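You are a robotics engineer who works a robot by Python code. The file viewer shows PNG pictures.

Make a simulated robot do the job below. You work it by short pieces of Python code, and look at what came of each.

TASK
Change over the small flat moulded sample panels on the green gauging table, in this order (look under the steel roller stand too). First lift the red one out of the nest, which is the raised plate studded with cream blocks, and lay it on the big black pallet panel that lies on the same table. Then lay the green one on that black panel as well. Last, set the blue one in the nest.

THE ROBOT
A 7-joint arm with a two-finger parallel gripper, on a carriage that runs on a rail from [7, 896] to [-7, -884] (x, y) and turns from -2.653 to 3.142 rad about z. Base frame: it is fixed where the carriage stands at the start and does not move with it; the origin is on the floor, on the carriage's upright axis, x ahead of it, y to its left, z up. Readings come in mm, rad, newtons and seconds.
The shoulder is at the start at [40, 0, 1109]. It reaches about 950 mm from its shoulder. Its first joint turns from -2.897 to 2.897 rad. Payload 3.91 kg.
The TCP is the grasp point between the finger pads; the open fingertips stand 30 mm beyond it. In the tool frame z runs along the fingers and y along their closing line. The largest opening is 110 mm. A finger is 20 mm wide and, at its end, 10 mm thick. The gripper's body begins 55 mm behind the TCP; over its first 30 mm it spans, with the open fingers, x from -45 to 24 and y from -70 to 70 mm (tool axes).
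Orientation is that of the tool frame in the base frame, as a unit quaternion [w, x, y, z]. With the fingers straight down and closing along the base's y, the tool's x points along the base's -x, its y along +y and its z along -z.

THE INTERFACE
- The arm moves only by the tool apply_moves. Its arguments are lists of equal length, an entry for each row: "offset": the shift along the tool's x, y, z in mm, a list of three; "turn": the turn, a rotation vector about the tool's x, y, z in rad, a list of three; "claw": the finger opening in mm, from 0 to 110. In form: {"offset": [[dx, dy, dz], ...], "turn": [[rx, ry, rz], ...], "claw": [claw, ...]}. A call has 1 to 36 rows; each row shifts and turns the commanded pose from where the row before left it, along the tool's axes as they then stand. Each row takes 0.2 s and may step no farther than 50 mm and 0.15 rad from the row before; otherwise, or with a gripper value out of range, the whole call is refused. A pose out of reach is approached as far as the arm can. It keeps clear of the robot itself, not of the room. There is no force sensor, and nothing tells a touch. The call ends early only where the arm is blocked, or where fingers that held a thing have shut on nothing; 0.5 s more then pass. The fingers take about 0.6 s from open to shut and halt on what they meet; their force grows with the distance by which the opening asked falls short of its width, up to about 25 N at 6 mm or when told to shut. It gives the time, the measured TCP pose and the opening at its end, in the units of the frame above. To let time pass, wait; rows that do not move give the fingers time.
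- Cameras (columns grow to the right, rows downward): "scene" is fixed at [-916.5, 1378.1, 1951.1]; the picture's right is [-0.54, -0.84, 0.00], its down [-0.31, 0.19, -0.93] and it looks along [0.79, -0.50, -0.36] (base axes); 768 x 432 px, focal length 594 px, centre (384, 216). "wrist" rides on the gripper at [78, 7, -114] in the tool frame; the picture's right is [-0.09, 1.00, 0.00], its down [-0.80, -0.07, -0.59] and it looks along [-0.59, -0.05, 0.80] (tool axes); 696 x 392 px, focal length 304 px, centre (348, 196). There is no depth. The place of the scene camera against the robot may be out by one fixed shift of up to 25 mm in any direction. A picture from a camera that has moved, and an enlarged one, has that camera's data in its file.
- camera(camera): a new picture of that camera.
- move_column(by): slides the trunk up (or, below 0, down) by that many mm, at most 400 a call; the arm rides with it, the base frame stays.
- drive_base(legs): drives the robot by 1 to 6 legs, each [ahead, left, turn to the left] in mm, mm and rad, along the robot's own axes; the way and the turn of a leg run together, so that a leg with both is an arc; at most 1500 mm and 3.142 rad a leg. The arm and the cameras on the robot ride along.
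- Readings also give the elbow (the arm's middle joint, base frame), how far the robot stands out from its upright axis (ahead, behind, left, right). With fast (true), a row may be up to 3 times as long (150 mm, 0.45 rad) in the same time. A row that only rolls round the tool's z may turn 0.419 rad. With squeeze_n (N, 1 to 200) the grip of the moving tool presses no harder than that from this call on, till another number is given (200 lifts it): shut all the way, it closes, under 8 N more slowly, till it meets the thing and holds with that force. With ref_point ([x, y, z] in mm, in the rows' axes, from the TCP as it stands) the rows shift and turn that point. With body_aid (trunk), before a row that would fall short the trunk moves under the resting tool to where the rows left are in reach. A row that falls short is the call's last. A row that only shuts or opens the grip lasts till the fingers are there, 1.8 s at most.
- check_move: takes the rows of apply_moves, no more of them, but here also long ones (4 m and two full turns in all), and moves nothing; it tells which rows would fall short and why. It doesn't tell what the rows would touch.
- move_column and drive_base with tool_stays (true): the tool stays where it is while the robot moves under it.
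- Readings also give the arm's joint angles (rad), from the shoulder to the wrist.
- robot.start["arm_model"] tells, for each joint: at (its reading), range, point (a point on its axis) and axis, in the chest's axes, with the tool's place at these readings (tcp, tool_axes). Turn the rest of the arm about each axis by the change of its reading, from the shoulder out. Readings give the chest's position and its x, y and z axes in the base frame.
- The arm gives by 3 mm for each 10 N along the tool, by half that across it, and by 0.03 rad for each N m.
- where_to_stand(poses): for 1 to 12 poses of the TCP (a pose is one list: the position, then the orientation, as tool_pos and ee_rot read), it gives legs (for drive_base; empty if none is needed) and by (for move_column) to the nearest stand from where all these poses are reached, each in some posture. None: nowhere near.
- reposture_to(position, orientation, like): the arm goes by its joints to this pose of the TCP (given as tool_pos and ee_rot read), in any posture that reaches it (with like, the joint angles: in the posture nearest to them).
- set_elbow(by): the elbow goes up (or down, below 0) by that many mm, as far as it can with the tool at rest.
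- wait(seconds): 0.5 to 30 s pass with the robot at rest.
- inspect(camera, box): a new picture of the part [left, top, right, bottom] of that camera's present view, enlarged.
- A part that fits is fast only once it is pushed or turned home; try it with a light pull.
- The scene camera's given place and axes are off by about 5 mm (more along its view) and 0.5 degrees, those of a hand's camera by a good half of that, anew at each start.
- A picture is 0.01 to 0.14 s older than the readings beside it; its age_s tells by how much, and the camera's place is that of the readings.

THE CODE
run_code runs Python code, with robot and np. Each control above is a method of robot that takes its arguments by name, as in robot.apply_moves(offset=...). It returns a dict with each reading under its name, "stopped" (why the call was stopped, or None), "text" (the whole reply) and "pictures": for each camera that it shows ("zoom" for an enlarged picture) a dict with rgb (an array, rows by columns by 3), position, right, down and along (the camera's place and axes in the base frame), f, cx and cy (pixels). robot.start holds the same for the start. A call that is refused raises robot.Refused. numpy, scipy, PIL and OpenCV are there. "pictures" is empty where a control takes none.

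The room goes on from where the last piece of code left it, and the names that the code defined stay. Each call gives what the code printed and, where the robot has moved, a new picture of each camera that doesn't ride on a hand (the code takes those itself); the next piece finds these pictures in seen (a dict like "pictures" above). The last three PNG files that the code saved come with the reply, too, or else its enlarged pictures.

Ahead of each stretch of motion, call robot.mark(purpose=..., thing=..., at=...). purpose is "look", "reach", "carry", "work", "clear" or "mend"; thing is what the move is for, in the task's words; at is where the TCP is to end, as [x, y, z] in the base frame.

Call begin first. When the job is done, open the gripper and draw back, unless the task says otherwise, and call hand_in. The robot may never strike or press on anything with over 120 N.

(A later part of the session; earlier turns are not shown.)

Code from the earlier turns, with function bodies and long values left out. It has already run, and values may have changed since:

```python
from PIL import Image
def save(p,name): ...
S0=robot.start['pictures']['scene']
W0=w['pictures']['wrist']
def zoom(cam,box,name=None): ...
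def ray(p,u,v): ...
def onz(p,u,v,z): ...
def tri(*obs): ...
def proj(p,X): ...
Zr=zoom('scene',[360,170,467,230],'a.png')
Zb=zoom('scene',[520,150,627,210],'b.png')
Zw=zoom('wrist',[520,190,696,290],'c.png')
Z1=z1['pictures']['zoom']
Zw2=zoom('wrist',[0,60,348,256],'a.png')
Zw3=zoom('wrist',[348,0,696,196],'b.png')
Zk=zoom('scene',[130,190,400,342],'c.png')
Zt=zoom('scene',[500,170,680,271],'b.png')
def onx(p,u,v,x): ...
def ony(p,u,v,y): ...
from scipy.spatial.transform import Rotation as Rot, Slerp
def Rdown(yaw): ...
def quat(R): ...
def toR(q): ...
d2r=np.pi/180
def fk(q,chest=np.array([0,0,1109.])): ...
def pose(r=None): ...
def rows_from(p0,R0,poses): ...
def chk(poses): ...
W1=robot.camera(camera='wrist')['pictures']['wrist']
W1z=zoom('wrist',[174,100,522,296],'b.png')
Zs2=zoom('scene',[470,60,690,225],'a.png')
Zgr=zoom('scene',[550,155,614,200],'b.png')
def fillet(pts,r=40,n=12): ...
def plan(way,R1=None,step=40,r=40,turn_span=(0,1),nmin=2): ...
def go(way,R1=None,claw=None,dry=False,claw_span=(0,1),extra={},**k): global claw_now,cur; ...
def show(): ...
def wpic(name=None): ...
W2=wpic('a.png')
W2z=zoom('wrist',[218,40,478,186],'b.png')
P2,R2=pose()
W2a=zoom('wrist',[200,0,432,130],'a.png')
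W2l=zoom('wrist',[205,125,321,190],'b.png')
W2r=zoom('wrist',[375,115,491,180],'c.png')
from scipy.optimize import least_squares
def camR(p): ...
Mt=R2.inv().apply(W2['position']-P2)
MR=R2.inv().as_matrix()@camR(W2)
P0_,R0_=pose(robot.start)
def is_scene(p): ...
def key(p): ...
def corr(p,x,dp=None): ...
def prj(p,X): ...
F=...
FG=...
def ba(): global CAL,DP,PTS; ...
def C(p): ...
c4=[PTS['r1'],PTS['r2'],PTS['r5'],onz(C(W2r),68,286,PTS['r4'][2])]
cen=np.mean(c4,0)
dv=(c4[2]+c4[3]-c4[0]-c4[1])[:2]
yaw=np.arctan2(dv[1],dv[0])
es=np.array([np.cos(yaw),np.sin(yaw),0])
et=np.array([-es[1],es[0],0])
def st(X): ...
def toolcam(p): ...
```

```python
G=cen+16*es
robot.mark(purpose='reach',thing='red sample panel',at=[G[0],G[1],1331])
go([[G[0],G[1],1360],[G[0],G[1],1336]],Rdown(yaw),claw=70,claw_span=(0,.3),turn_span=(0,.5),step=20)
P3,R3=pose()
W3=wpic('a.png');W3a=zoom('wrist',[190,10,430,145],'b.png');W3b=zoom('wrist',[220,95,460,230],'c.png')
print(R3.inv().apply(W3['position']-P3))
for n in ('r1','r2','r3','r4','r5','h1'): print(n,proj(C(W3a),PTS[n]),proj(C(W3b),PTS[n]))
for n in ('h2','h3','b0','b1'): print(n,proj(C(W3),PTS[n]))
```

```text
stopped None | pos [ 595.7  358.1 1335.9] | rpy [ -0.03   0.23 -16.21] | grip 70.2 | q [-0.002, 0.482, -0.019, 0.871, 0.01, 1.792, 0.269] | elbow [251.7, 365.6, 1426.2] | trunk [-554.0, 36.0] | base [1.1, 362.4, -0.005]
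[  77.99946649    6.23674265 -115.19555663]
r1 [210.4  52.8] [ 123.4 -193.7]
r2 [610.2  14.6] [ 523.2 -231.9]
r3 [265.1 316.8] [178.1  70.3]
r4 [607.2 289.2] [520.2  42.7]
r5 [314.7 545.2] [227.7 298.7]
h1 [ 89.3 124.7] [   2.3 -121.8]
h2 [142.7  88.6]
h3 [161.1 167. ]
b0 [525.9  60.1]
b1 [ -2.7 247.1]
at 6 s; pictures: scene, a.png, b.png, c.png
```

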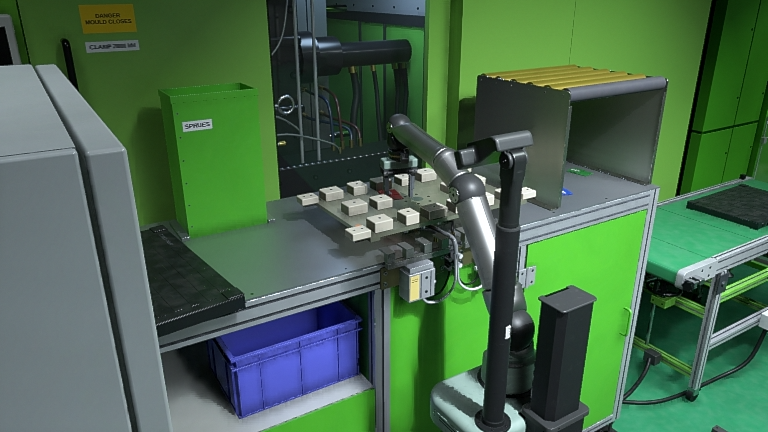

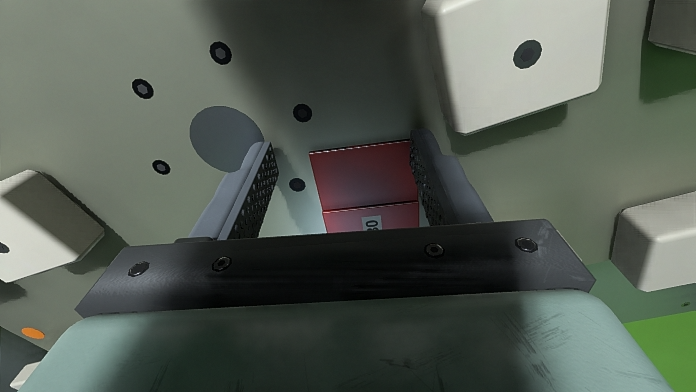

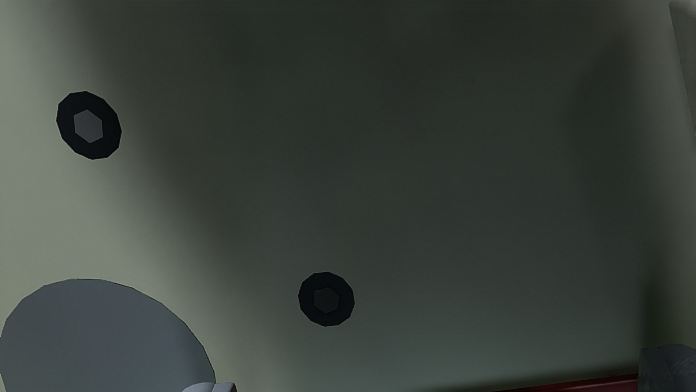

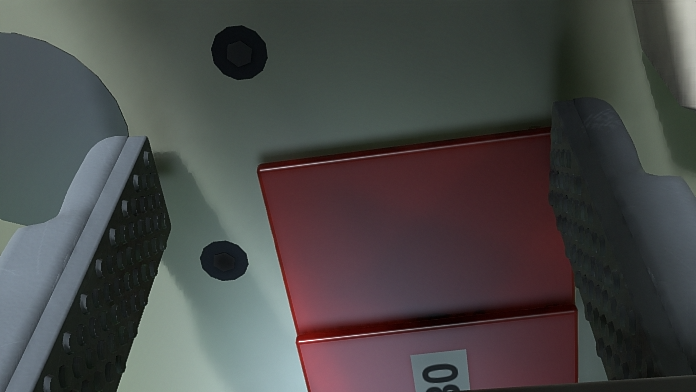

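```python
W4=wpic('a.png');W4b=zoom('wrist',[270,120,470,240],'b.png');Zr2=zoom('scene',[350,165,457,225],'c.png')
for u,v,z in [(258,168,1303),(550,129,1303),(297,342,1306),(577,310,1306)]:
    X=onz(C(W3b),u,v,z);print(X.round(1),st(X))
```

```text
[ 591.9  340.  1303. ] [  16.5  -19.  1303. ]
[ 604.   393.1 1303. ] [  13.1   35.3 1303. ]
[ 631.   330.7 1306. ] [  56.6  -16.9 1306. ]
[ 644.2  388.  1306. ] [  53.1   41.7 1306. ]
at 6 s; pictures: a.png, b.png, c.png
```

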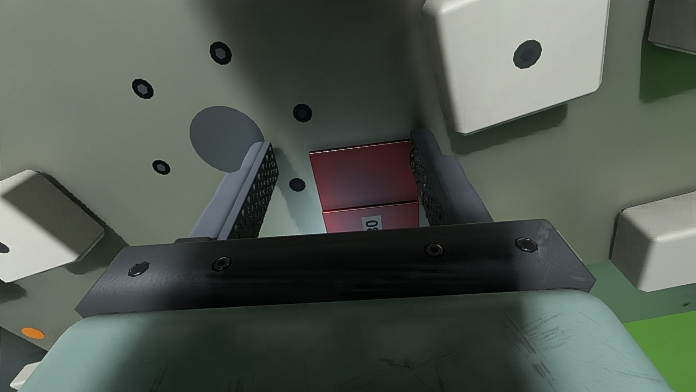

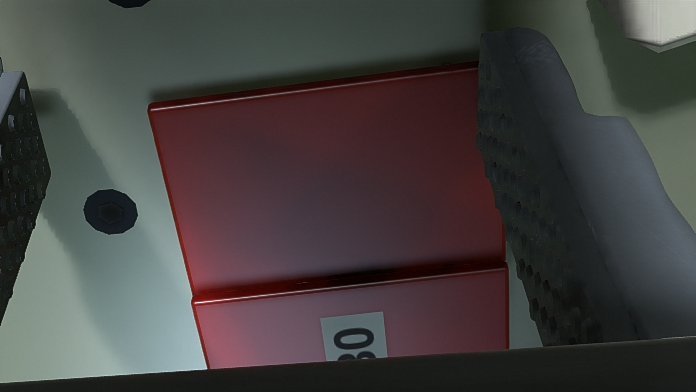

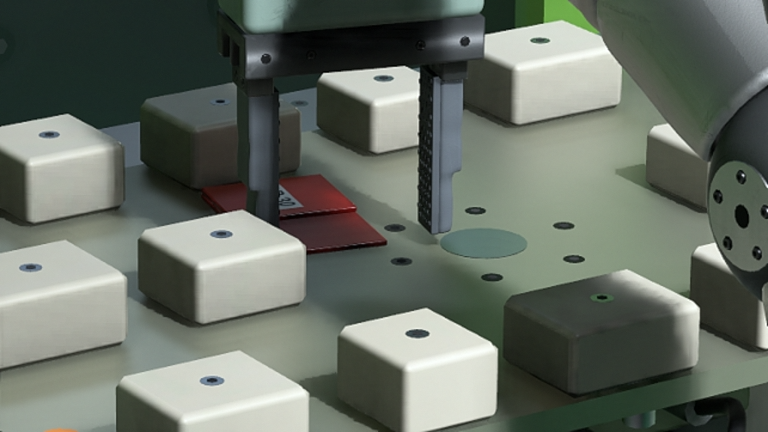

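```python
F['h1']+= [(W3a,88.5,125.5)];F['h2']+=[(W3,142.5,88.5)];F['h3']+=[(W3,161,167)];F['b0']+=[(W3,527,54)]
F['h4']=[(Zr2,401,261),(W3b,239,52.5)]
F['h5']=[(Zr2,395,228),(W3b,224,260.5)]
F['n1']=[(Zr2,387,241),(W4b,148,108)]
F['n3']=[(Zr2,357,207),(W4b,192,302)]
FG+=[(W3b,70.2,-1,1,147,137),(W3b,70.2,-1,-1,171,227),(W4b,70.2,1,1,482,33)]
ba()
for u,v in [(320,174),(202,189)]: print(onz(C(Zr2),u,v,1305.6).round(1))
print('step r',onz(C(W4b),507,265,1305.6).round(1))
print('back block foot',[onz(C(Zr2),u,v,1300).round(1) for u,v in [(197,189),(300,170),(142,160),(373,155)]], onz(C(Zr2),219,101,1331).round(1))
print('back block foot (first view)',[onz(C(Zr),u,v,1300).round(1) for u,v in [(125,154),(229,135),(300,118),(379,103)]])
Zr3=zoom('scene',[372,183,422,211],'a.png')
```

```text
cost 16.9 wrist [3.4 0.6 2. ] [-0.13  0.04  0.05] scene [11.5  0.4  6.6] [ 0.08 -0.19  0.1 ] finger [ 9.7  0.9 30. ]
r1 [ 530.4  347.2 1301.7] [0.9 0.5 1.7]
r2 [ 547.1  403.9 1302.6] [0.9 0.6 1.8]
r3 [ 568.6  336.2 1305.3] [0.9 0.6 1.7]
r4 [ 585.1  392.4 1306. ] [1.  0.6 1.9]
r5 [ 615.4  322.1 1305.8] [1.1 0.7 1.9]
h1 [ 532.3  324.  1300.4] [0.9 0.5 1.7]
h2 [ 531.8  279.1 1300.3] [1.  0.8 1.7]
h3 [ 570.3  256.7 1300.6] [1.1 1.  1.8]
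b0 [ 572.9  440.5 1330.4] [1.2 0.7 1.8]
b1 [ 569.4  162.6 1331.1] [1.3 1.3 1.8]
b2 [ 416.4   60.4 1331.4] [1.5 1.2 2.2]
b3 [ 418.   255.7 1333.8] [1.  0.7 1.7]
b4 [ 418.5  348.7 1331. ] [1.  0.7 1.7]
b5 [ 419.7  441.7 1333.5] [1.3 0.8 1.8]
b6 [ 406.9  -26.5 1315.8] [1.8 1.2 2.8]
b7 [ 4.0700e+02 -1.3000e+00  1.3155e+03] [1.8 1.  2.7]
t1 [ 383.5 -140.2 1221.8] [1.8 1.9 2.9]
t2 [ 389.9  669.7 1219.5] [1.7 1.4 2.3]
bolt [ 440.3 -156.5 1228.3] [2.1 2.1 2.8]
blue [ 474.9 -337.4 1227.6] [3.4 4.4 3.9]
h4 [ 571.2  346.  1300.3] [1.  0.6 1.8]
h5 [ 609.8  323.4 1300.4] [1.2 0.8 2. ]
n1 [ 592.2  339.7 1302.4] [1.1 0.7 1.9]
n3 [ 630.7  330.6 1305.8] [1.4 0.8 2. ]
[ 680.6  318.4 1305.6]
[ 692.   376.9 1305.6]
step r [ 644.   387.8 1305.6]
back block foot [array([ 707.3,  370.3, 1300. ]), array([ 704.7,  314.1, 1300. ]), array([ 758.5,  369.9, 1300. ]), array([ 704.8,  272. , 1300. ])] [ 735.   340.6 1331. ]
back block foot (first view) [array([ 706.2,  371.1, 1300. ]), array([ 703.4,  314.5, 1300. ]), array([ 706.5,  271.6, 1300. ]), array([ 705. ,  226.2, 1300. ])]
at 6 s; pictures: a.png
```

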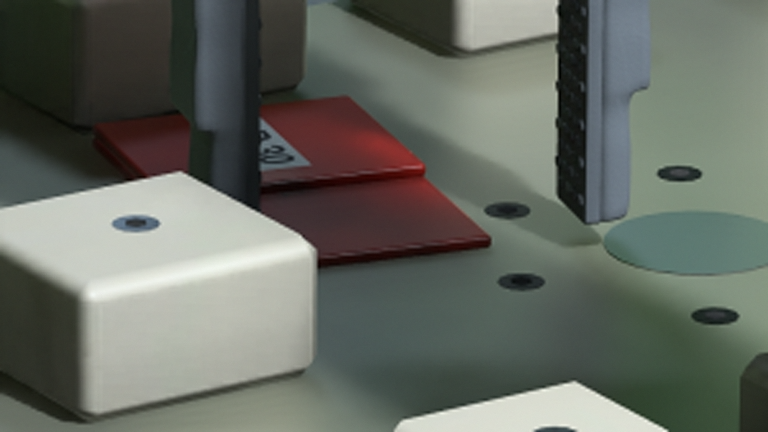

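```python
sr=onz(C(W4b),507,265,1305.8);sc=(sr+PTS['n3'])/2
dv=sr-PTS['n3'];yaw=(np.arctan2(dv[1],dv[0])-np.pi/2+np.arctan2(*(PTS['n3']-PTS['n1'])[[1,0]]))/2
es=np.array([np.cos(yaw),np.sin(yaw),0]);et=np.array([-es[1],es[0],0]);G=sc+8*es;print(G,yaw/d2r)
robot.mark(purpose='mend',thing='red sample panel',at=[G[0],G[1],1340])
cur=robot.move_column(by=35);show()
go([[G[0]-12,G[1],1364],[G[0],G[1],1340]],Rdown(yaw),claw=76,step=22,claw_span=(0,.6))
P5,R5=pose()
W5=wpic('a.png');W5b=zoom('wrist',[220,95,460,230],'b.png');Zr5=zoom('scene',[365,180,429,216],'c.png')
for n in ('n1','n3','h4','h5'): print(n,proj(C(W5),PTS[n]),proj(C(W5b),PTS[n]))
```

```text
[ 645.08777487  357.42473233 1305.8166916 ] -13.081095503771104
stopped None | pos [ 596.2  357.6 1372. ] | rpy [  0.19   0.26 -16.91] | grip 70.2 | q [-0.005, 0.482, -0.023, 0.873, 0.012, 1.791, 0.278] | elbow [254.0, 365.4, 1463.2] | trunk [-589.0, 1.0] | base [1.1, 362.4, -0.005]
stopped None | pos [ 643.2  357.4 1339.8] | rpy [ -0.23  -0.03 -12.63] | grip 76.0 | q [0.002, 0.651, -0.012, 0.684, 0.003, 1.808, 0.208] | elbow [302.3, 361.7, 1423.4] | trunk [-589.0, 1.0] | base [1.1, 362.4, -0.005]
n1 [269.8  59.7] [ 144.5 -102.2]
n3 [285.8 141.2] [190.8 134.1]
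h4 [262.1   3. ] [ 121.9 -266.5]
h5 [257.2 104.5] [107.8  27.8]
at 8 s; pictures: scene, a.png, b.png, c.png
```

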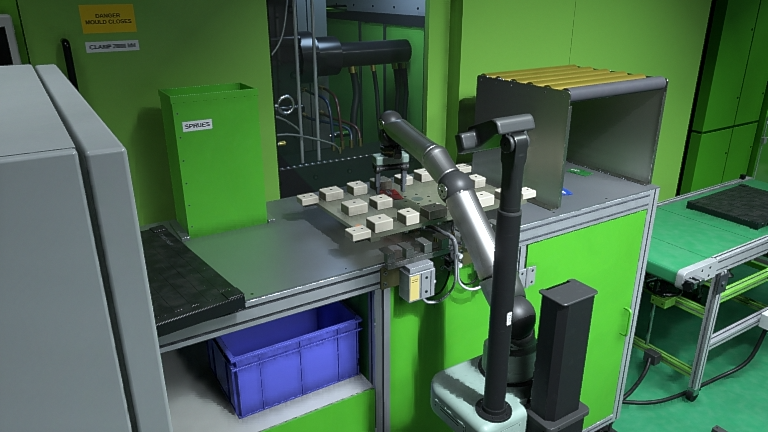

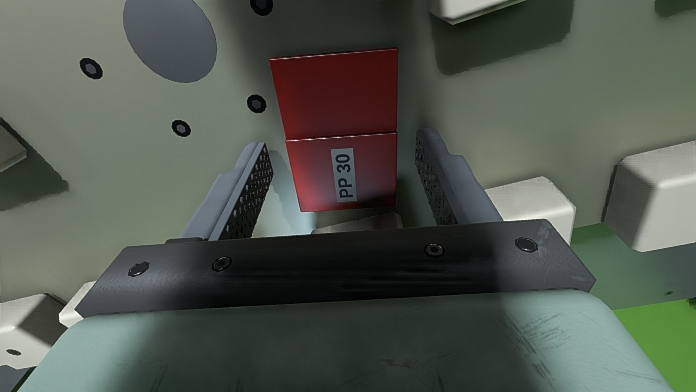

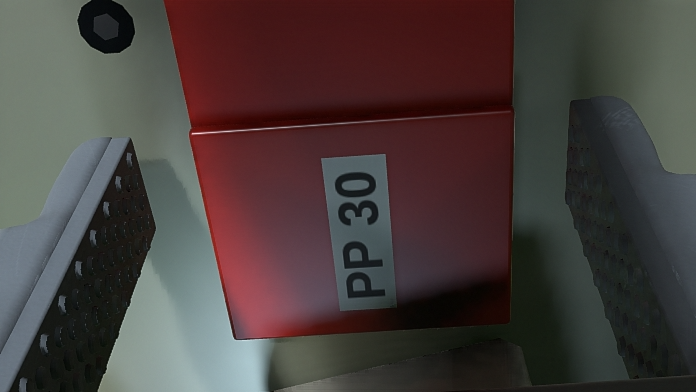

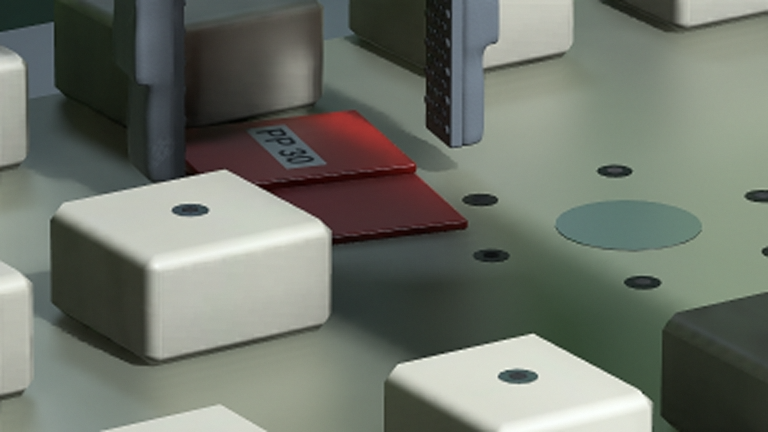

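```python
for X in ([9.7,-38.9,30],[-9.7,-38.9,30]): print(proj(C(Zr5),P5+R5.apply(X)),(P5+R5.apply(X)).round(1))
print(tri((C(Zr5),449,147),(C(W5b),131,138)),tri((C(Zr5),426,134),(C(W5b),156,230)))
print(tri((C(Zr5),480,200),(C(W5b),106,26)),tri((C(Zr5),416,168),(C(W5b),190,134)))
for u,v in [(190,134),(514,111),(234,339),(511,323)]:
    X=onz(C(W5b),u,v,1305.8);print(X.round(1),R5.inv().apply(X-P5).round(1))
```

```text
[455.5 150.5] [ 625.2  321.4 1310. ]
[430.2 129.2] [ 644.1  317.2 1310. ]
(array([ 626.3,  322.5, 1311. ]), [0.4, 0.4]) (array([ 646.7,  316.6, 1307.8]), [0.3, 0.3])
(array([ 609.5,  323.5, 1300.6]), [0.3, 0.3]) (array([ 631.2,  330.3, 1304.8]), [0.2, 0.2])
[ 630.7  330.5 1305.8] [  6.3 -28.9  34.1]
[ 644.1  387.6 1305.8] [ 5.7 29.8 33.9]
[ 677.8  319.1 1305.8] [-42.2 -29.7  34.1]
[ 691.5  376.8 1305.8] [-42.9  29.6  33.9]
at 8 s; pictures: none, as the robot has not moved
```

```python
robot.mark(purpose='reach',thing='red sample panel',at=[645,357.4,1331.3])
cur=robot.apply_moves(offset=[[-1,0.2,5.5],[-.5,0,3],[0,0,0],[0,0,0]],turn=[[0,0,0]]*4,claw=[76,76,76,0],squeeze_n=20);claw_now=0;show()
P6,R6=pose()
W6=wpic('a.png');W6b=zoom('wrist',[220,95,460,230],'b.png');Zr6=zoom('scene',[365,180,429,216],'c.png')
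```

```text
stopped None | pos [ 646.3  358.3 1331.6] | rpy [ -0.1   -0.13 -12.63] | grip 59.5 | q [0.002, 0.642, -0.012, 0.721, 0.005, 1.777, 0.208] | elbow [299.7, 363.6, 1424.5] | trunk [-589.0, 1.0] | base [1.1, 362.4, -0.005]
at 10 s; pictures: scene, a.png, b.png, c.png
```

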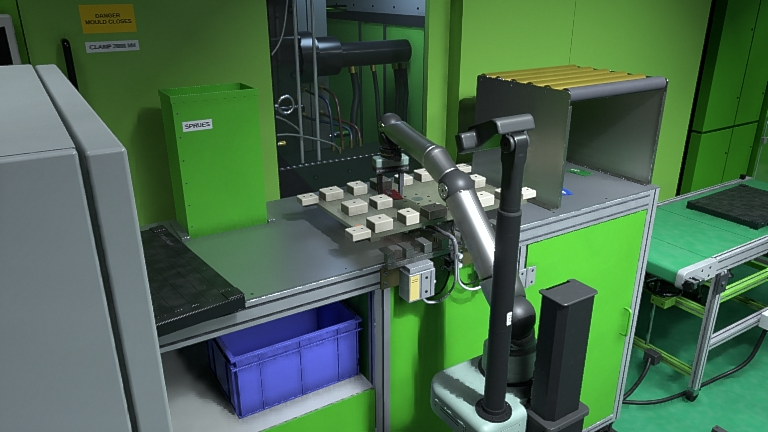

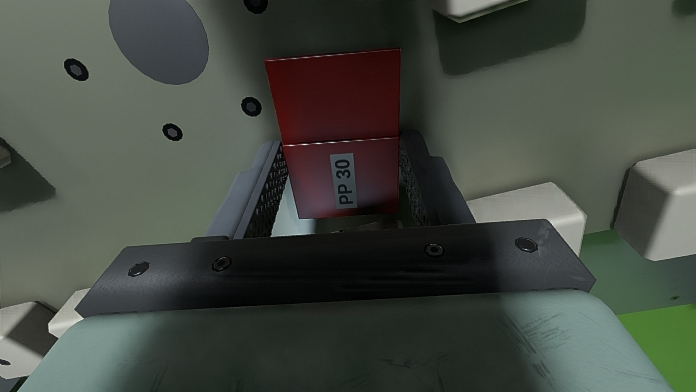

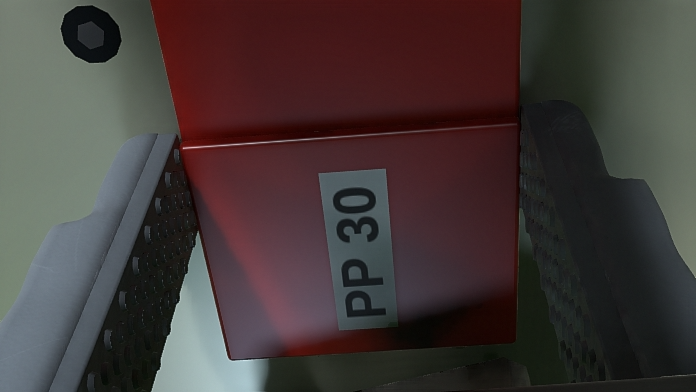

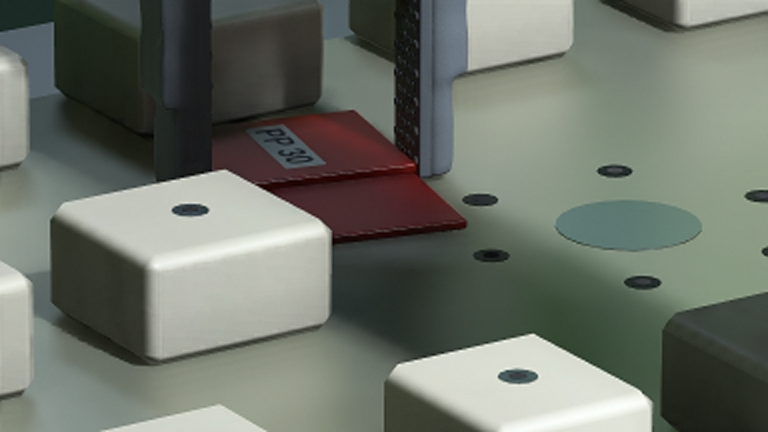

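```python
robot.mark(purpose='carry',thing='red sample panel',at=[580,1110,1282])
go([[642,358,1366],[570,360,1402]],Rdown(0),step=30,turn_span=(.3,1))
W7=wpic('a.png');Zr7=zoom('scene',[360,150,467,210],'b.png')
```

```text
stopped None | pos [ 569.8  359.8 1401.9] | rpy [ 0.11 -0.11 -0.11] | grip 59.5 | q [0.017, 0.419, 0.024, 0.887, -0.009, 1.836, 0.0] | elbow [231.3, 360.6, 1475.3] | trunk [-589.0, 1.0] | base [1.1, 362.4, -0.005]
at 12 s; pictures: scene, a.png, b.png
```

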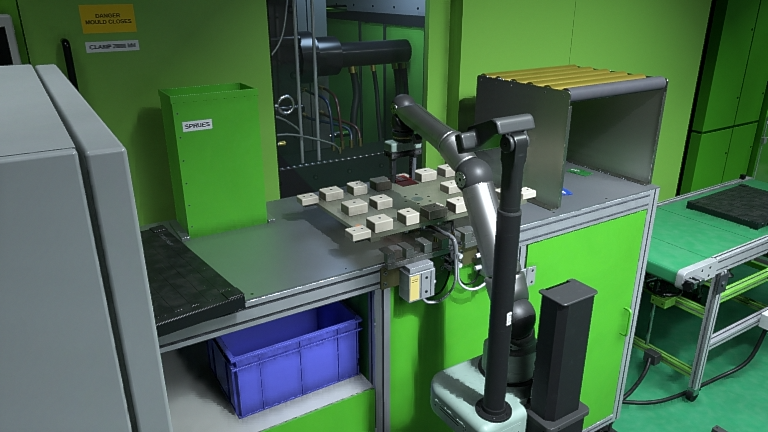

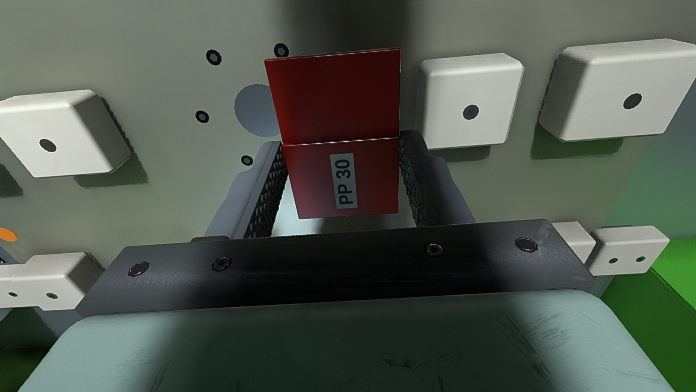

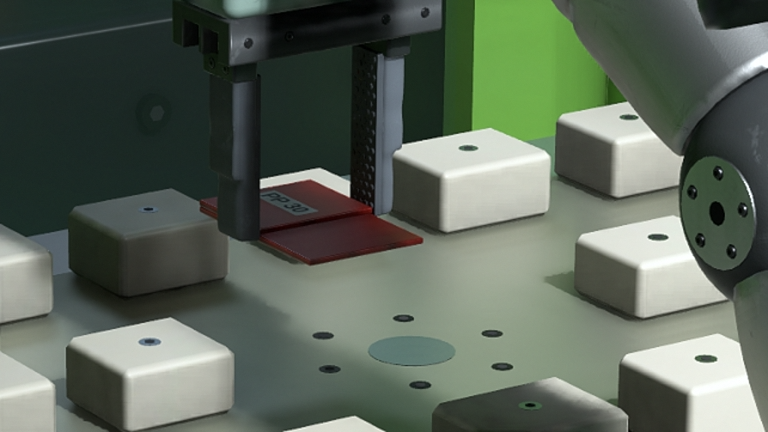

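```python
cur=robot.drive_base(legs=[[3,515,0]]);show()
W8=wpic('a.png');W8b=zoom('wrist',[400,0,696,260],'b.png')
```

```text
stopped None | pos [ 573.   873.6 1400.9] | rpy [ 0.12 -0.11 -0.57] | grip 59.5 | q [0.017, 0.419, 0.024, 0.887, -0.009, 1.834, 0.002] | elbow [237.9, 875.5, 1478.2] | trunk [-589.0, 1.0] | base [10.7, 884.6, -0.011]
at 15 s; pictures: scene, a.png, b.png
```

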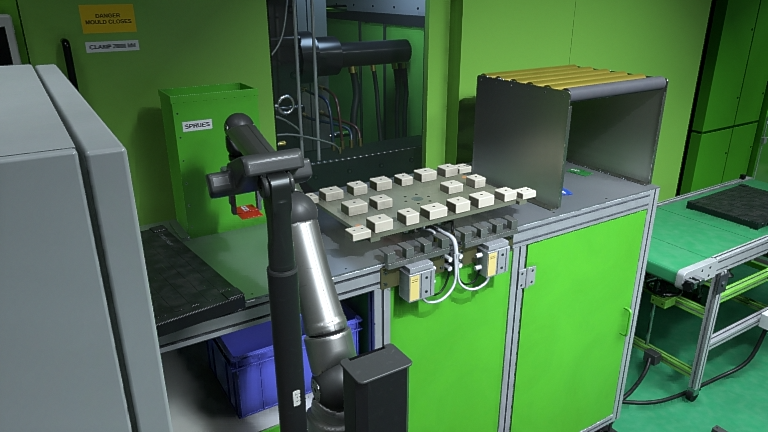

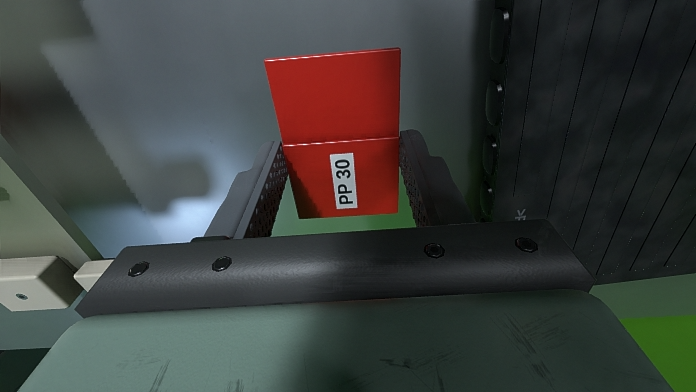

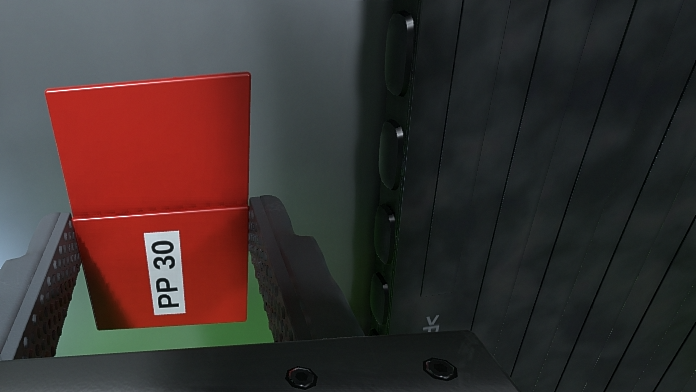

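```python
def bright(p,name,g=3.0,lo=0):
    a=np.clip((np.asarray(p['rgb']).astype(float)-lo)*g,0,255).astype(np.uint8);Image.fromarray(a).save(name)
W8c=zoom('wrist',[470,150,610,229]);bright(W8c,'a.png')
Zk2=zoom('scene',[135,220,215,265]);bright(Zk2,'b.png')
Zk3=zoom('scene',[135,255,265,340]);bright(Zk3,'c.png')
```

```text
at 15 s; pictures: a.png, b.png, c.png
```

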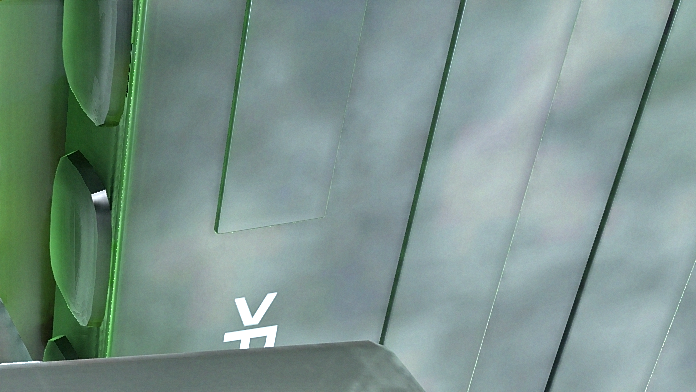

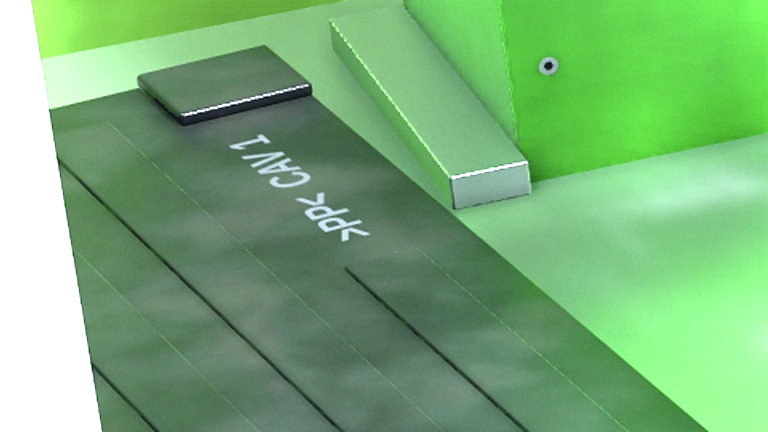

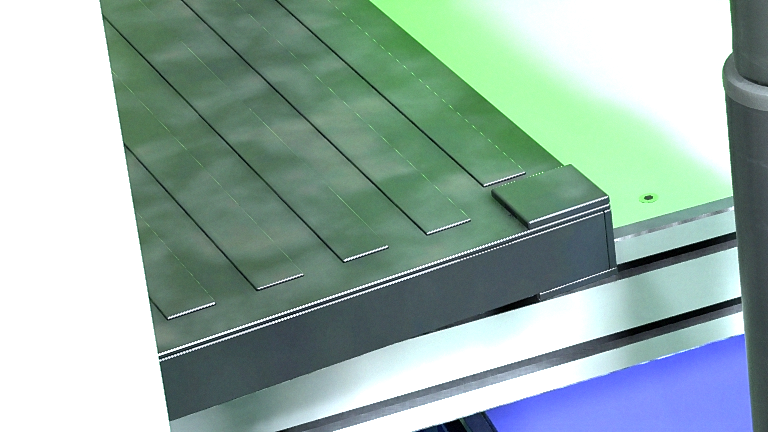

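```python
print(tri((C(W8c),325,217),(C(Zk2),347,267)),tri((C(W8c),219,233),(C(Zk2),417,249)),tri((C(W8c),251,325),(C(Zk2),346,228)))
zb=1263
print('rib ends',[onz(C(Zk3),u,v,zb).round() for u,v in [(525,173),(485,185),(470,220),(428,233),(387,246),(345,260),(302,275),(258,288),(214,303),(168,317)]])
print('edge',[onz(C(Zk3),u,v,zb).round() for u,v in [(610,205),(370,0),(160,353)]],[onz(C(Zk2),u,v,zb).round() for u,v in [(312,96),(50,108)]])
print('rib lines wrist',[onz(C(W8b),u,v,zb).round() for u,v in [(463,0),(421,295),(550,0),(473,328),(635,0),(514,380),(696,52),(567,391),(696,205),(620,391)]])
print([onz(C(W8),u,v,zb).round() for u,v in [(600,286),(695,272)]])
```

```text
(array([ 701.6, 1059.9, 1259.9]), [0.6, 0.6]) (array([ 704.1, 1039. , 1259.7]), [0.5, 0.5]) (array([ 731.8, 1052.6, 1259.1]), [0.2, 0.2])
rib ends [array([ 369., 1006., 1263.]), array([ 367., 1026., 1263.]), array([ 338., 1042., 1263.]), array([ 336., 1063., 1263.]), array([ 334., 1082., 1263.]), array([ 332., 1102., 1263.]), array([ 329., 1122., 1263.]), array([ 328., 1141., 1263.]), array([ 325., 1161., 1263.]), array([ 324., 1181., 1263.])]
edge [array([ 317.,  983., 1263.]), array([ 605., 1013., 1263.]), array([ 295., 1191., 1263.])] [array([ 833., 1038., 1263.]), array([ 868., 1109., 1263.])]
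rib lines wrist [array([ 527., 1017., 1263.]), array([ 700., 1037., 1263.]), array([ 531., 1057., 1263.]), array([ 734., 1081., 1263.]), array([ 535., 1096., 1263.]), array([ 794., 1130., 1263.]), array([ 561., 1137., 1263.]), array([ 812., 1177., 1263.]), array([ 647., 1185., 1263.]), array([ 816., 1220., 1263.])]
[array([ 865., 1185., 1263.]), array([ 848., 1295., 1263.])]
at 15 s; pictures: none, as the robot has not moved
```

```python
robot.mark(purpose='carry',thing='red sample panel',at=[605,1096,1291.5])
go([[605,1096,1335],[605,1096,1291.5]],Rdown(6.3*d2r),step=32,r=45,turn_span=(0,.8))
P9,R9=pose()
W9=wpic();bright(W9,'a.png',2);Zk4=zoom('scene',[130,225,220,285]);bright(Zk4,'b.png',2)
```

```text
stopped None | pos [ 604.6 1096.4 1291.9] | rpy [-0.01 -0.11  6.31] | grip 59.5 | q [-0.326, 0.579, 0.103, 0.944, -0.058, 1.62, 0.288] | elbow [273.9, 962.8, 1440.4] | trunk [-589.0, 1.0] | base [10.7, 885.1, -0.011]
at 18 s; pictures: scene, a.png, b.png
```

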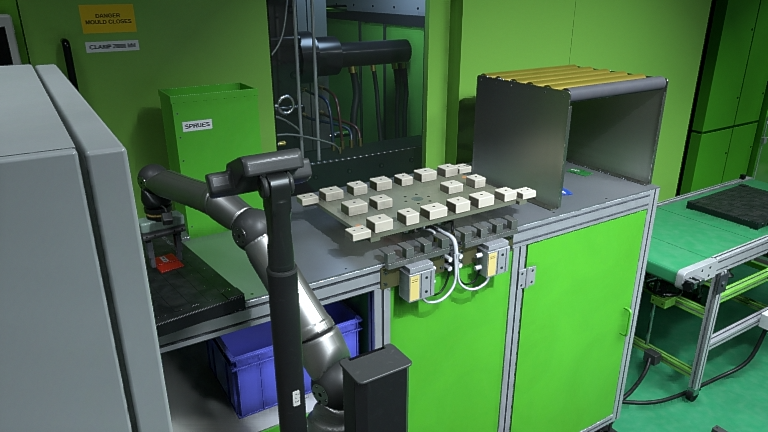

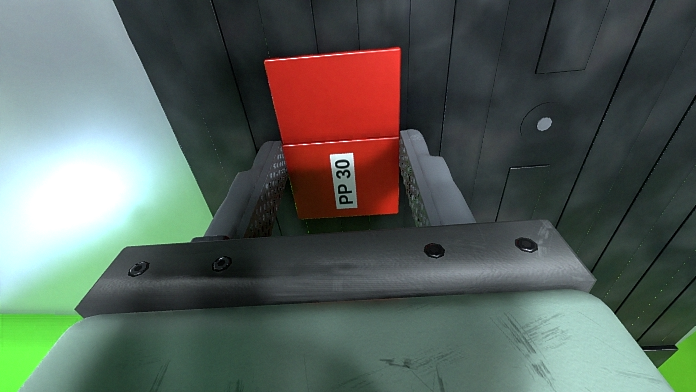

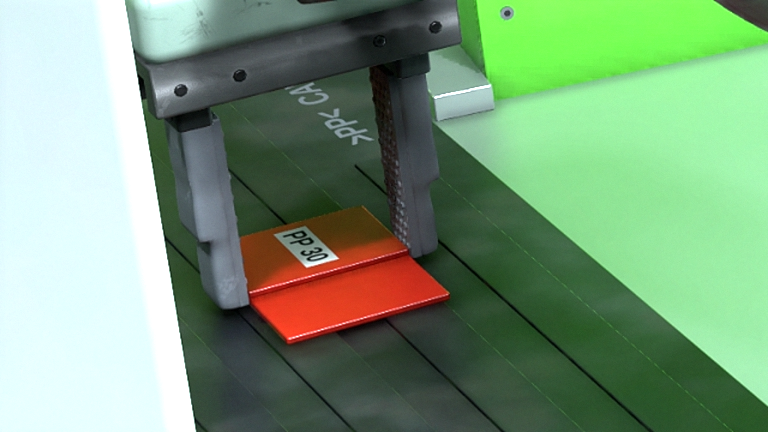

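```python
print(tri((C(W9),264.5,60.5),(C(Zk4),450,294)),tri((C(W9),400.5,48),(C(Zk4),288,338)))
eb=np.array([-np.sin(6.3*d2r),np.cos(6.3*d2r),0])
for z in (1257,1258.5,1260):
    print(z,'wrist',[round(onz(C(W9),u,v,z)@eb,1) for u,v in [(211.5,0),(311,2),(410.5,2),(456.5,2),(555.5,2),(654,2)]],'scene',[round(onz(C(Zk4),u,v,z)@eb,1) for u,v in [(651,431),(501,431),(351,431)]])
```

```text
(array([ 558.7, 1061.2, 1261.7]), [0.7, 0.7]) (array([ 551.9, 1120.3, 1262.9]), [0.8, 0.8])
1257 wrist [np.float64(977.2), np.float64(1017.6), np.float64(1058.4), np.float64(1077.2), np.float64(1117.7), np.float64(1158.0)] scene [np.float64(976.0), np.float64(1016.4), np.float64(1056.8)]
1258.5 wrist [np.float64(977.7), np.float64(1017.8), np.float64(1058.1), np.float64(1076.7), np.float64(1116.8), np.float64(1156.7)] scene [np.float64(977.0), np.float64(1017.4), np.float64(1057.7)]
1260 wrist [np.float64(978.3), np.float64(1018.0), np.float64(1057.9), np.float64(1076.3), np.float64(1116.0), np.float64(1155.4)] scene [np.float64(978.1), np.float64(1018.3), np.float64(1058.6)]
at 18 s; pictures: none, as the robot has not moved
```

```python
print('clamp top corners',tri((C(Zw3),56,128),(C(Z1),652,269)),tri((C(Zw3),58,222),(C(Z1),625,257)),tri((C(Zw3),181,117),(C(Z1),610,279)))
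print('nest tab',tri((C(Zw2),625,116),(C(Z1),676,216)), onz(C(Zw3),400,234,1300).round())
print('stand front', onz(C(Zw2),320,142,1222).round(),onz(C(Zw2),346,139,1222).round())
print('far wall',[onz(C(Zs2),u,v,1222).round() for u,v in [(572,324),(553,328),(563,322),(333,387),(326,389)]])
print('roller underside',ony(C(Zs2),362,111,-195).round(),onx(C(Zs2),480,92,420).round())
g=[onz(C(Zgr),u,v,z) for u,v,z in [(235,149,1227),(317,123,1227),(495,174,1224),(417,202,1224),(333,174,1227),(413,148,1227)]];print(np.round(g,1))
print(np.linalg.norm(g[0]-g[1]),np.linalg.norm(g[0]-g[3]))
go([[605,1096,1350],[310,880,1360]],Rdown(0),claw=80,dry=True)
```

```text
clamp top corners (array([ 339.4,   73.7, 1256.6]), [0.7, 0.7]) (array([ 386.6,   72.7, 1256.3]), [0.3, 0.3]) (array([ 340.9,  135.7, 1256.3]), [2.1, 2.1])
nest tab (array([ 371.6,    9. , 1299.7]), [0.3, 0.3]) [ 390.  231. 1300.]
stand front [ 403. -195. 1222.] [ 402. -178. 1222.]
far wall [array([ 399., -703., 1222.]), array([ 402., -663., 1222.]), array([ 412., -700., 1222.]), array([ 403., -195., 1222.]), array([ 403., -181., 1222.])]
roller underside [ 406. -195. 1590.] [ 420. -441. 1589.]
[[ 692.3 -547.7 1227. ]
 [ 700.2 -608.7 1227. ]
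 [ 612.9 -620.9 1224. ]
 [ 603.7 -560.4 1224. ]
 [ 644.  -554.4 1227. ]
 [ 651.6 -613.9 1227. ]]
61.532672905606304 89.5876103737392
NOT MOVED 12 every row is in reach
at 18 s; pictures: scene
```

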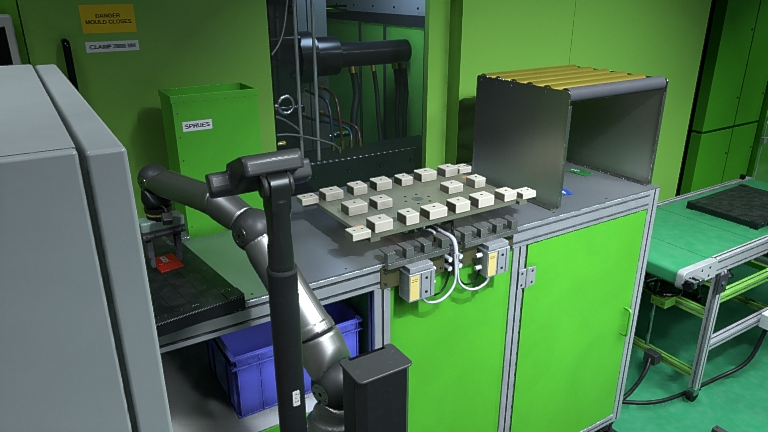

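```python
robot.mark(purpose='clear',thing='red sample panel',at=[310,880,1370])
cur=robot.apply_moves(offset=[[0,0,0.8],[0,0,0]],turn=[[0,0,0]]*2,claw=[0,80]);claw_now=80;show()
p,_=pose()
go([[p[0],p[1],1350],[310,880,1370]],Rdown(0),r=35,turn_span=(.15,1),step=45)
W10=wpic();bright(W10,'a.png',1.5);Zk5=zoom('scene',[130,225,220,285]);bright(Zk5,'b.png',2)
print(cur['stands out'])
```

```text
stopped None | pos [ 604.1 1097.  1291.5] | rpy [-0.01 -0.11  6.19] | grip 80.3 | q [-0.326, 0.581, 0.103, 0.944, -0.058, 1.618, 0.29] | elbow [273.2, 959.4, 1439.8] | trunk [-589.0, 1.0] | base [10.7, 885.1, -0.011]
stopped None | pos [ 314.3  879.7 1371. ] | rpy [ 0.11 -0.12  0.57] | grip 80.3 | q [-0.101, -0.34, -0.066, 1.845, -0.023, 1.634, 0.021] | elbow [-41.3, 870.3, 1515.3] | trunk [-589.0, 1.0] | base [10.7, 885.1, -0.011]
[352.0, 209.0, 241.0, 1976.0]
at 21 s; pictures: scene, a.png, b.png
```

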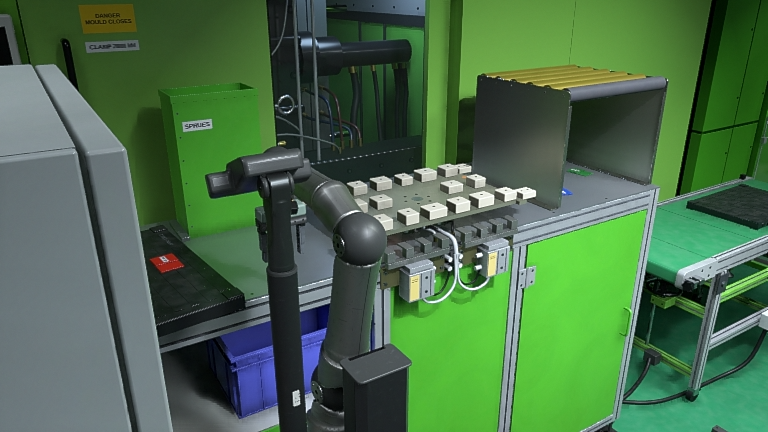

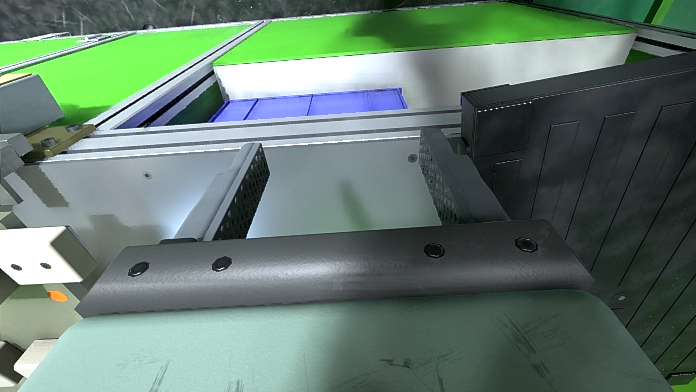

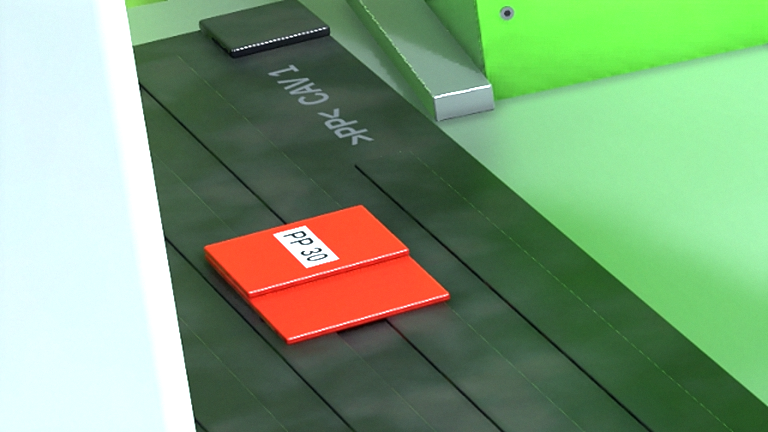

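```python
print(onz(C(S0),693,397,0).round())
robot.mark(purpose='reach',thing='green sample panel',at=[656,-583,1252])
cur=robot.drive_base(legs=[[0,-1435,0]]);show()
W11=wpic();bright(W11,'a.png',1.3);Zs3=zoom('scene',[500,60,768,260],'b.png')
```

```text
[  344. -1275.     0.]
stopped None | pos [ 302.1 -531.9 1370.4] | rpy [0.   0.   1.72] | grip 80.3 | q [-0.103, -0.34, -0.065, 1.845, -0.023, 1.634, 0.023] | elbow [-55.1, -552.1, 1515.6] | trunk [-589.0, 1.0] | base [-2.8, -540.1, 0.014]
at 28 s; pictures: scene, a.png, b.png
```

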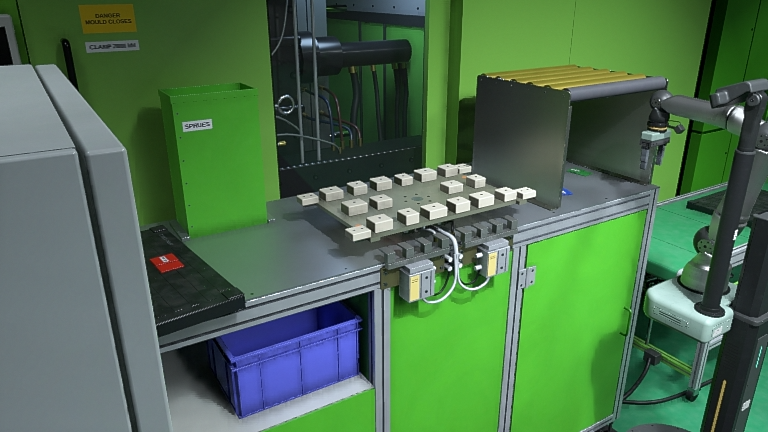

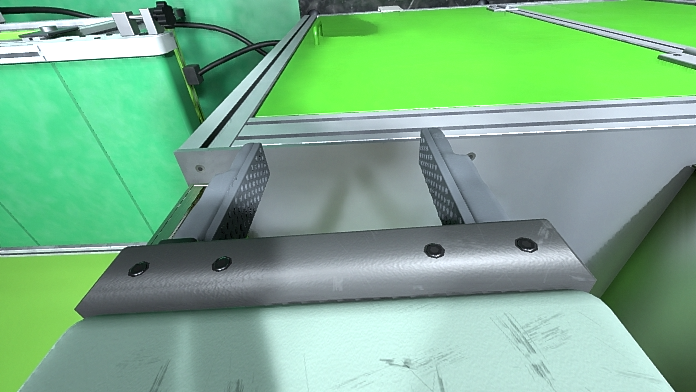

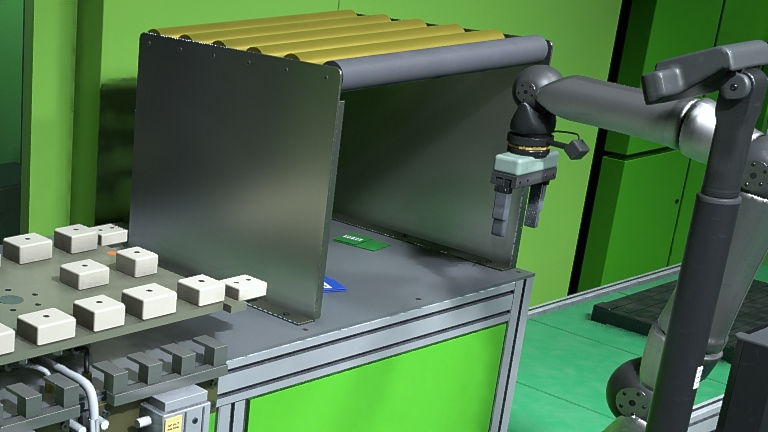

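```python
go([[350,-545,1296],[620,-580,1290],[654,-583,1272]],Rdown(7.6*d2r),r=40,step=42,turn_span=(0,.8))
P12,R12=pose()
W12=wpic();bright(W12,'a.png',1.5);W12b=zoom('wrist',[170,25,510,217]);bright(W12b,'b.png',1.5);Zg12=zoom('scene',[550,145,614,190]);bright(Zg12,'c.png',1.5)
```

```text
stopped None | pos [ 654.8 -583.9 1275.1] | rpy [-0.01 -0.11  7.8 ] | grip 80.3 | q [0.024, 0.668, -0.138, 0.845, 0.084, 1.634, -0.251] | elbow [297.6, -547.1, 1417.9] | trunk [-589.0, 1.0] | base [-2.7, -540.3, 0.014]
at 31 s; pictures: scene, a.png, b.png, c.png
```

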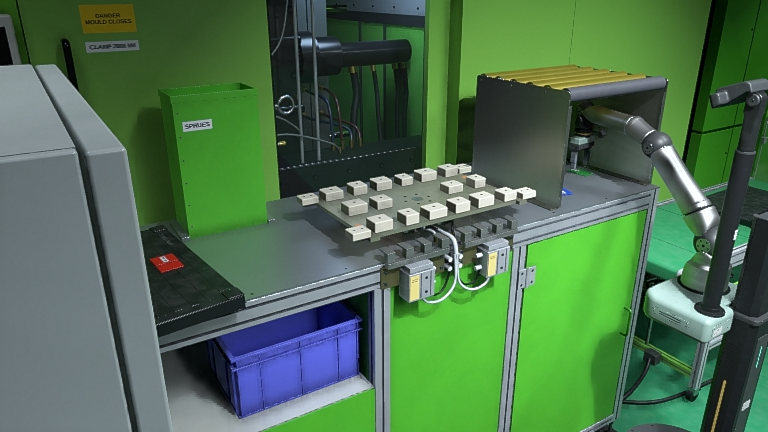

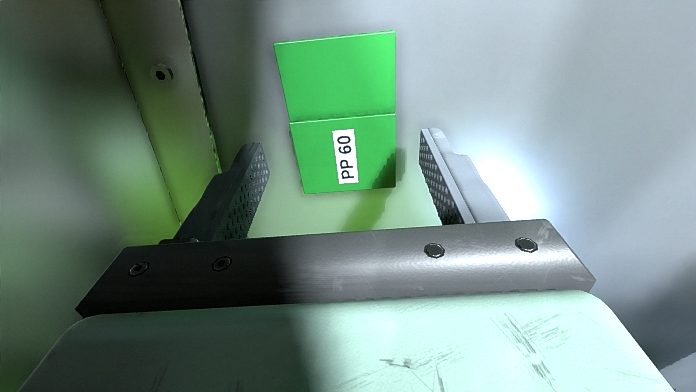

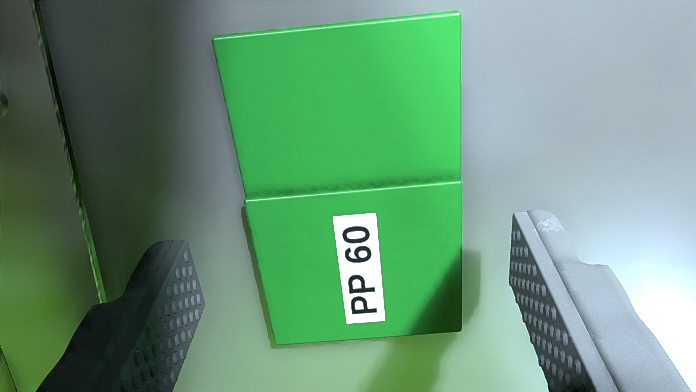

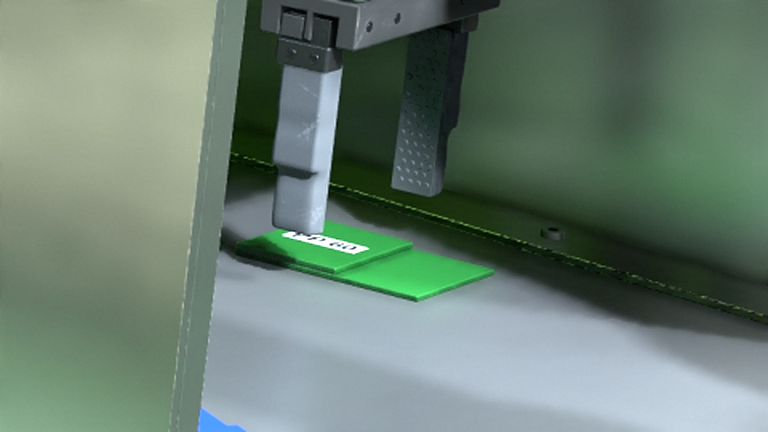

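```python
pairs=[((213,39),(495,174)),((461,13),(417,202)),((245,201),(413,148)),((462,182),(333,174)),((274,345),(317,123)),((462,331),(235,149))]
gp=[]
for a,b in pairs:
    X,e=tri((C(W12b),*a),(C(Zgr),*b));gp.append(X);print(X,e,R12.inv().apply(X-P12).round(1))
print('tip',tri((C(W12b),187,240),(C(Zg12),433,196)),tri((C(W12b),205,303),(C(Zg12),391,187)),(P12+R12.apply([9.7,-41,30])).round(1))
for zt in (1220,1222):
    q=[onz(C(W12b),*a,zt+h) for (a,b),h in zip(pairs,(2.3,2.3,5.4,5.4,5.4,5.4))]
    print(zt,np.round(q,1).tolist(),[round(np.linalg.norm(q[i]-q[j]),1) for i,j in ((0,1),(2,3),(4,5),(0,4),(1,5))])
```

```text
[ 609.3 -617.6 1225.4] [0.8, 0.8] [ 49.7 -27.2  49.6]
[ 601.7 -559.7 1224.3] [1.1, 1.1] [49.4 31.2 50.7]
[ 648.9 -612.3 1227.5] [1.1, 1.1] [  9.8 -27.3  47.6]
[ 641.7 -553.9 1226.8] [1.7, 1.7] [ 9.  31.5 48.3]
[ 697.2 -606.5 1227.5] [1.0, 1.0] [-38.8 -28.1  47.7]
[ 690.2 -547.2 1226.5] [1.6, 1.6] [-40.   31.6  48.7]
tip (array([ 651.2, -623.9, 1246.9]), [0.8, 0.8]) (array([ 670.9, -621.4, 1246.1]), [1.6, 1.6]) [ 650.8 -625.8 1245.1]
1220 [[609.3, -618.7, 1222.3], [601.0, -560.0, 1222.3], [648.9, -613.2, 1225.4], [640.7, -554.6, 1225.4], [697.6, -607.2, 1225.4], [689.2, -547.7, 1225.4]] [np.float64(59.2), np.float64(59.2), np.float64(60.1), np.float64(89.0), np.float64(89.1)]
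1222 [[608.9, -618.2, 1224.3], [600.8, -560.3, 1224.3], [648.0, -612.8, 1227.4], [639.9, -554.9, 1227.4], [696.1, -606.9, 1227.4], [687.9, -548.2, 1227.4]] [np.float64(58.5), np.float64(58.5), np.float64(59.3), np.float64(87.9), np.float64(88.0)]
at 31 s; pictures: none, as the robot has not moved
```

```python
robot.mark(purpose='reach',thing='green sample panel',at=[653.2,-582.7,1252.5])
go([[653.2,-582.7,1252.5]],step=14)
W13=wpic();bright(W13,'a.png',1.5);Zg13=zoom('scene',[550,145,614,190]);bright(Zg13,'b.png',1.5)
```

```text
stopped None | pos [ 654.  -583.2 1251.5] | rpy [-0.01 -0.11  7.8 ] | grip 80.3 | q [0.017, 0.648, -0.138, 0.946, 0.08, 1.553, -0.251] | elbow [293.3, -543.8, 1422.7] | trunk [-589.0, 1.0] | base [-2.7, -540.3, 0.014]
at 31 s; pictures: scene, a.png, b.png
```

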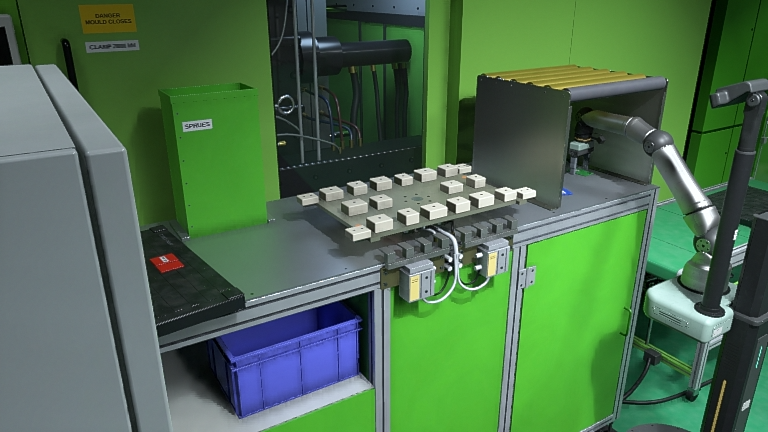

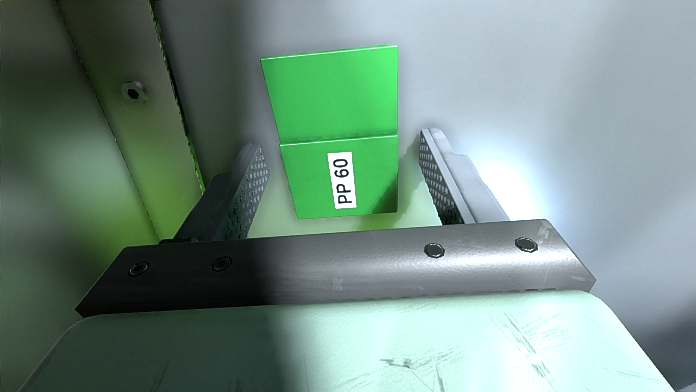

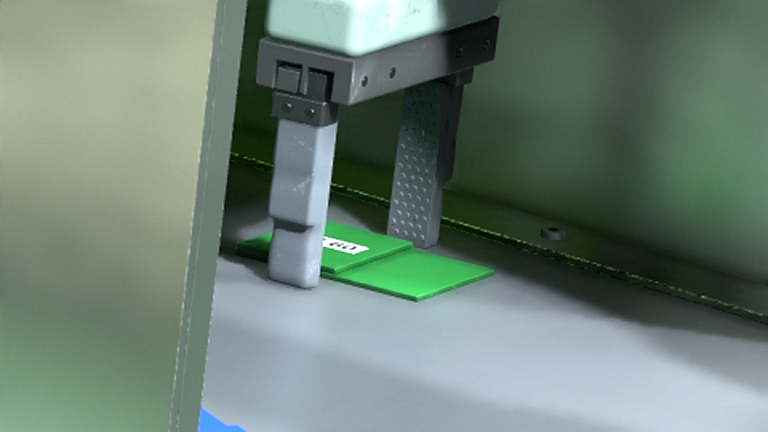

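```python
cur=robot.apply_moves(offset=[[0,-0.7,-0.3],[0,0,0]],turn=[[0,0,0]]*2,claw=[0,0]);claw_now=0;show()
P14,R14=pose()
W14=wpic();bright(W14,'a.png',1.3)
```

```text
stopped None | pos [ 653.9 -582.  1250.8] | rpy [ 0.11 -0.12  7.8 ] | grip 59.7 | q [0.019, 0.649, -0.136, 0.939, 0.082, 1.557, -0.253] | elbow [294.9, -543.2, 1424.4] | trunk [-589.0, 1.0] | base [-2.7, -540.3, 0.014]
at 33 s; pictures: scene, a.png
```

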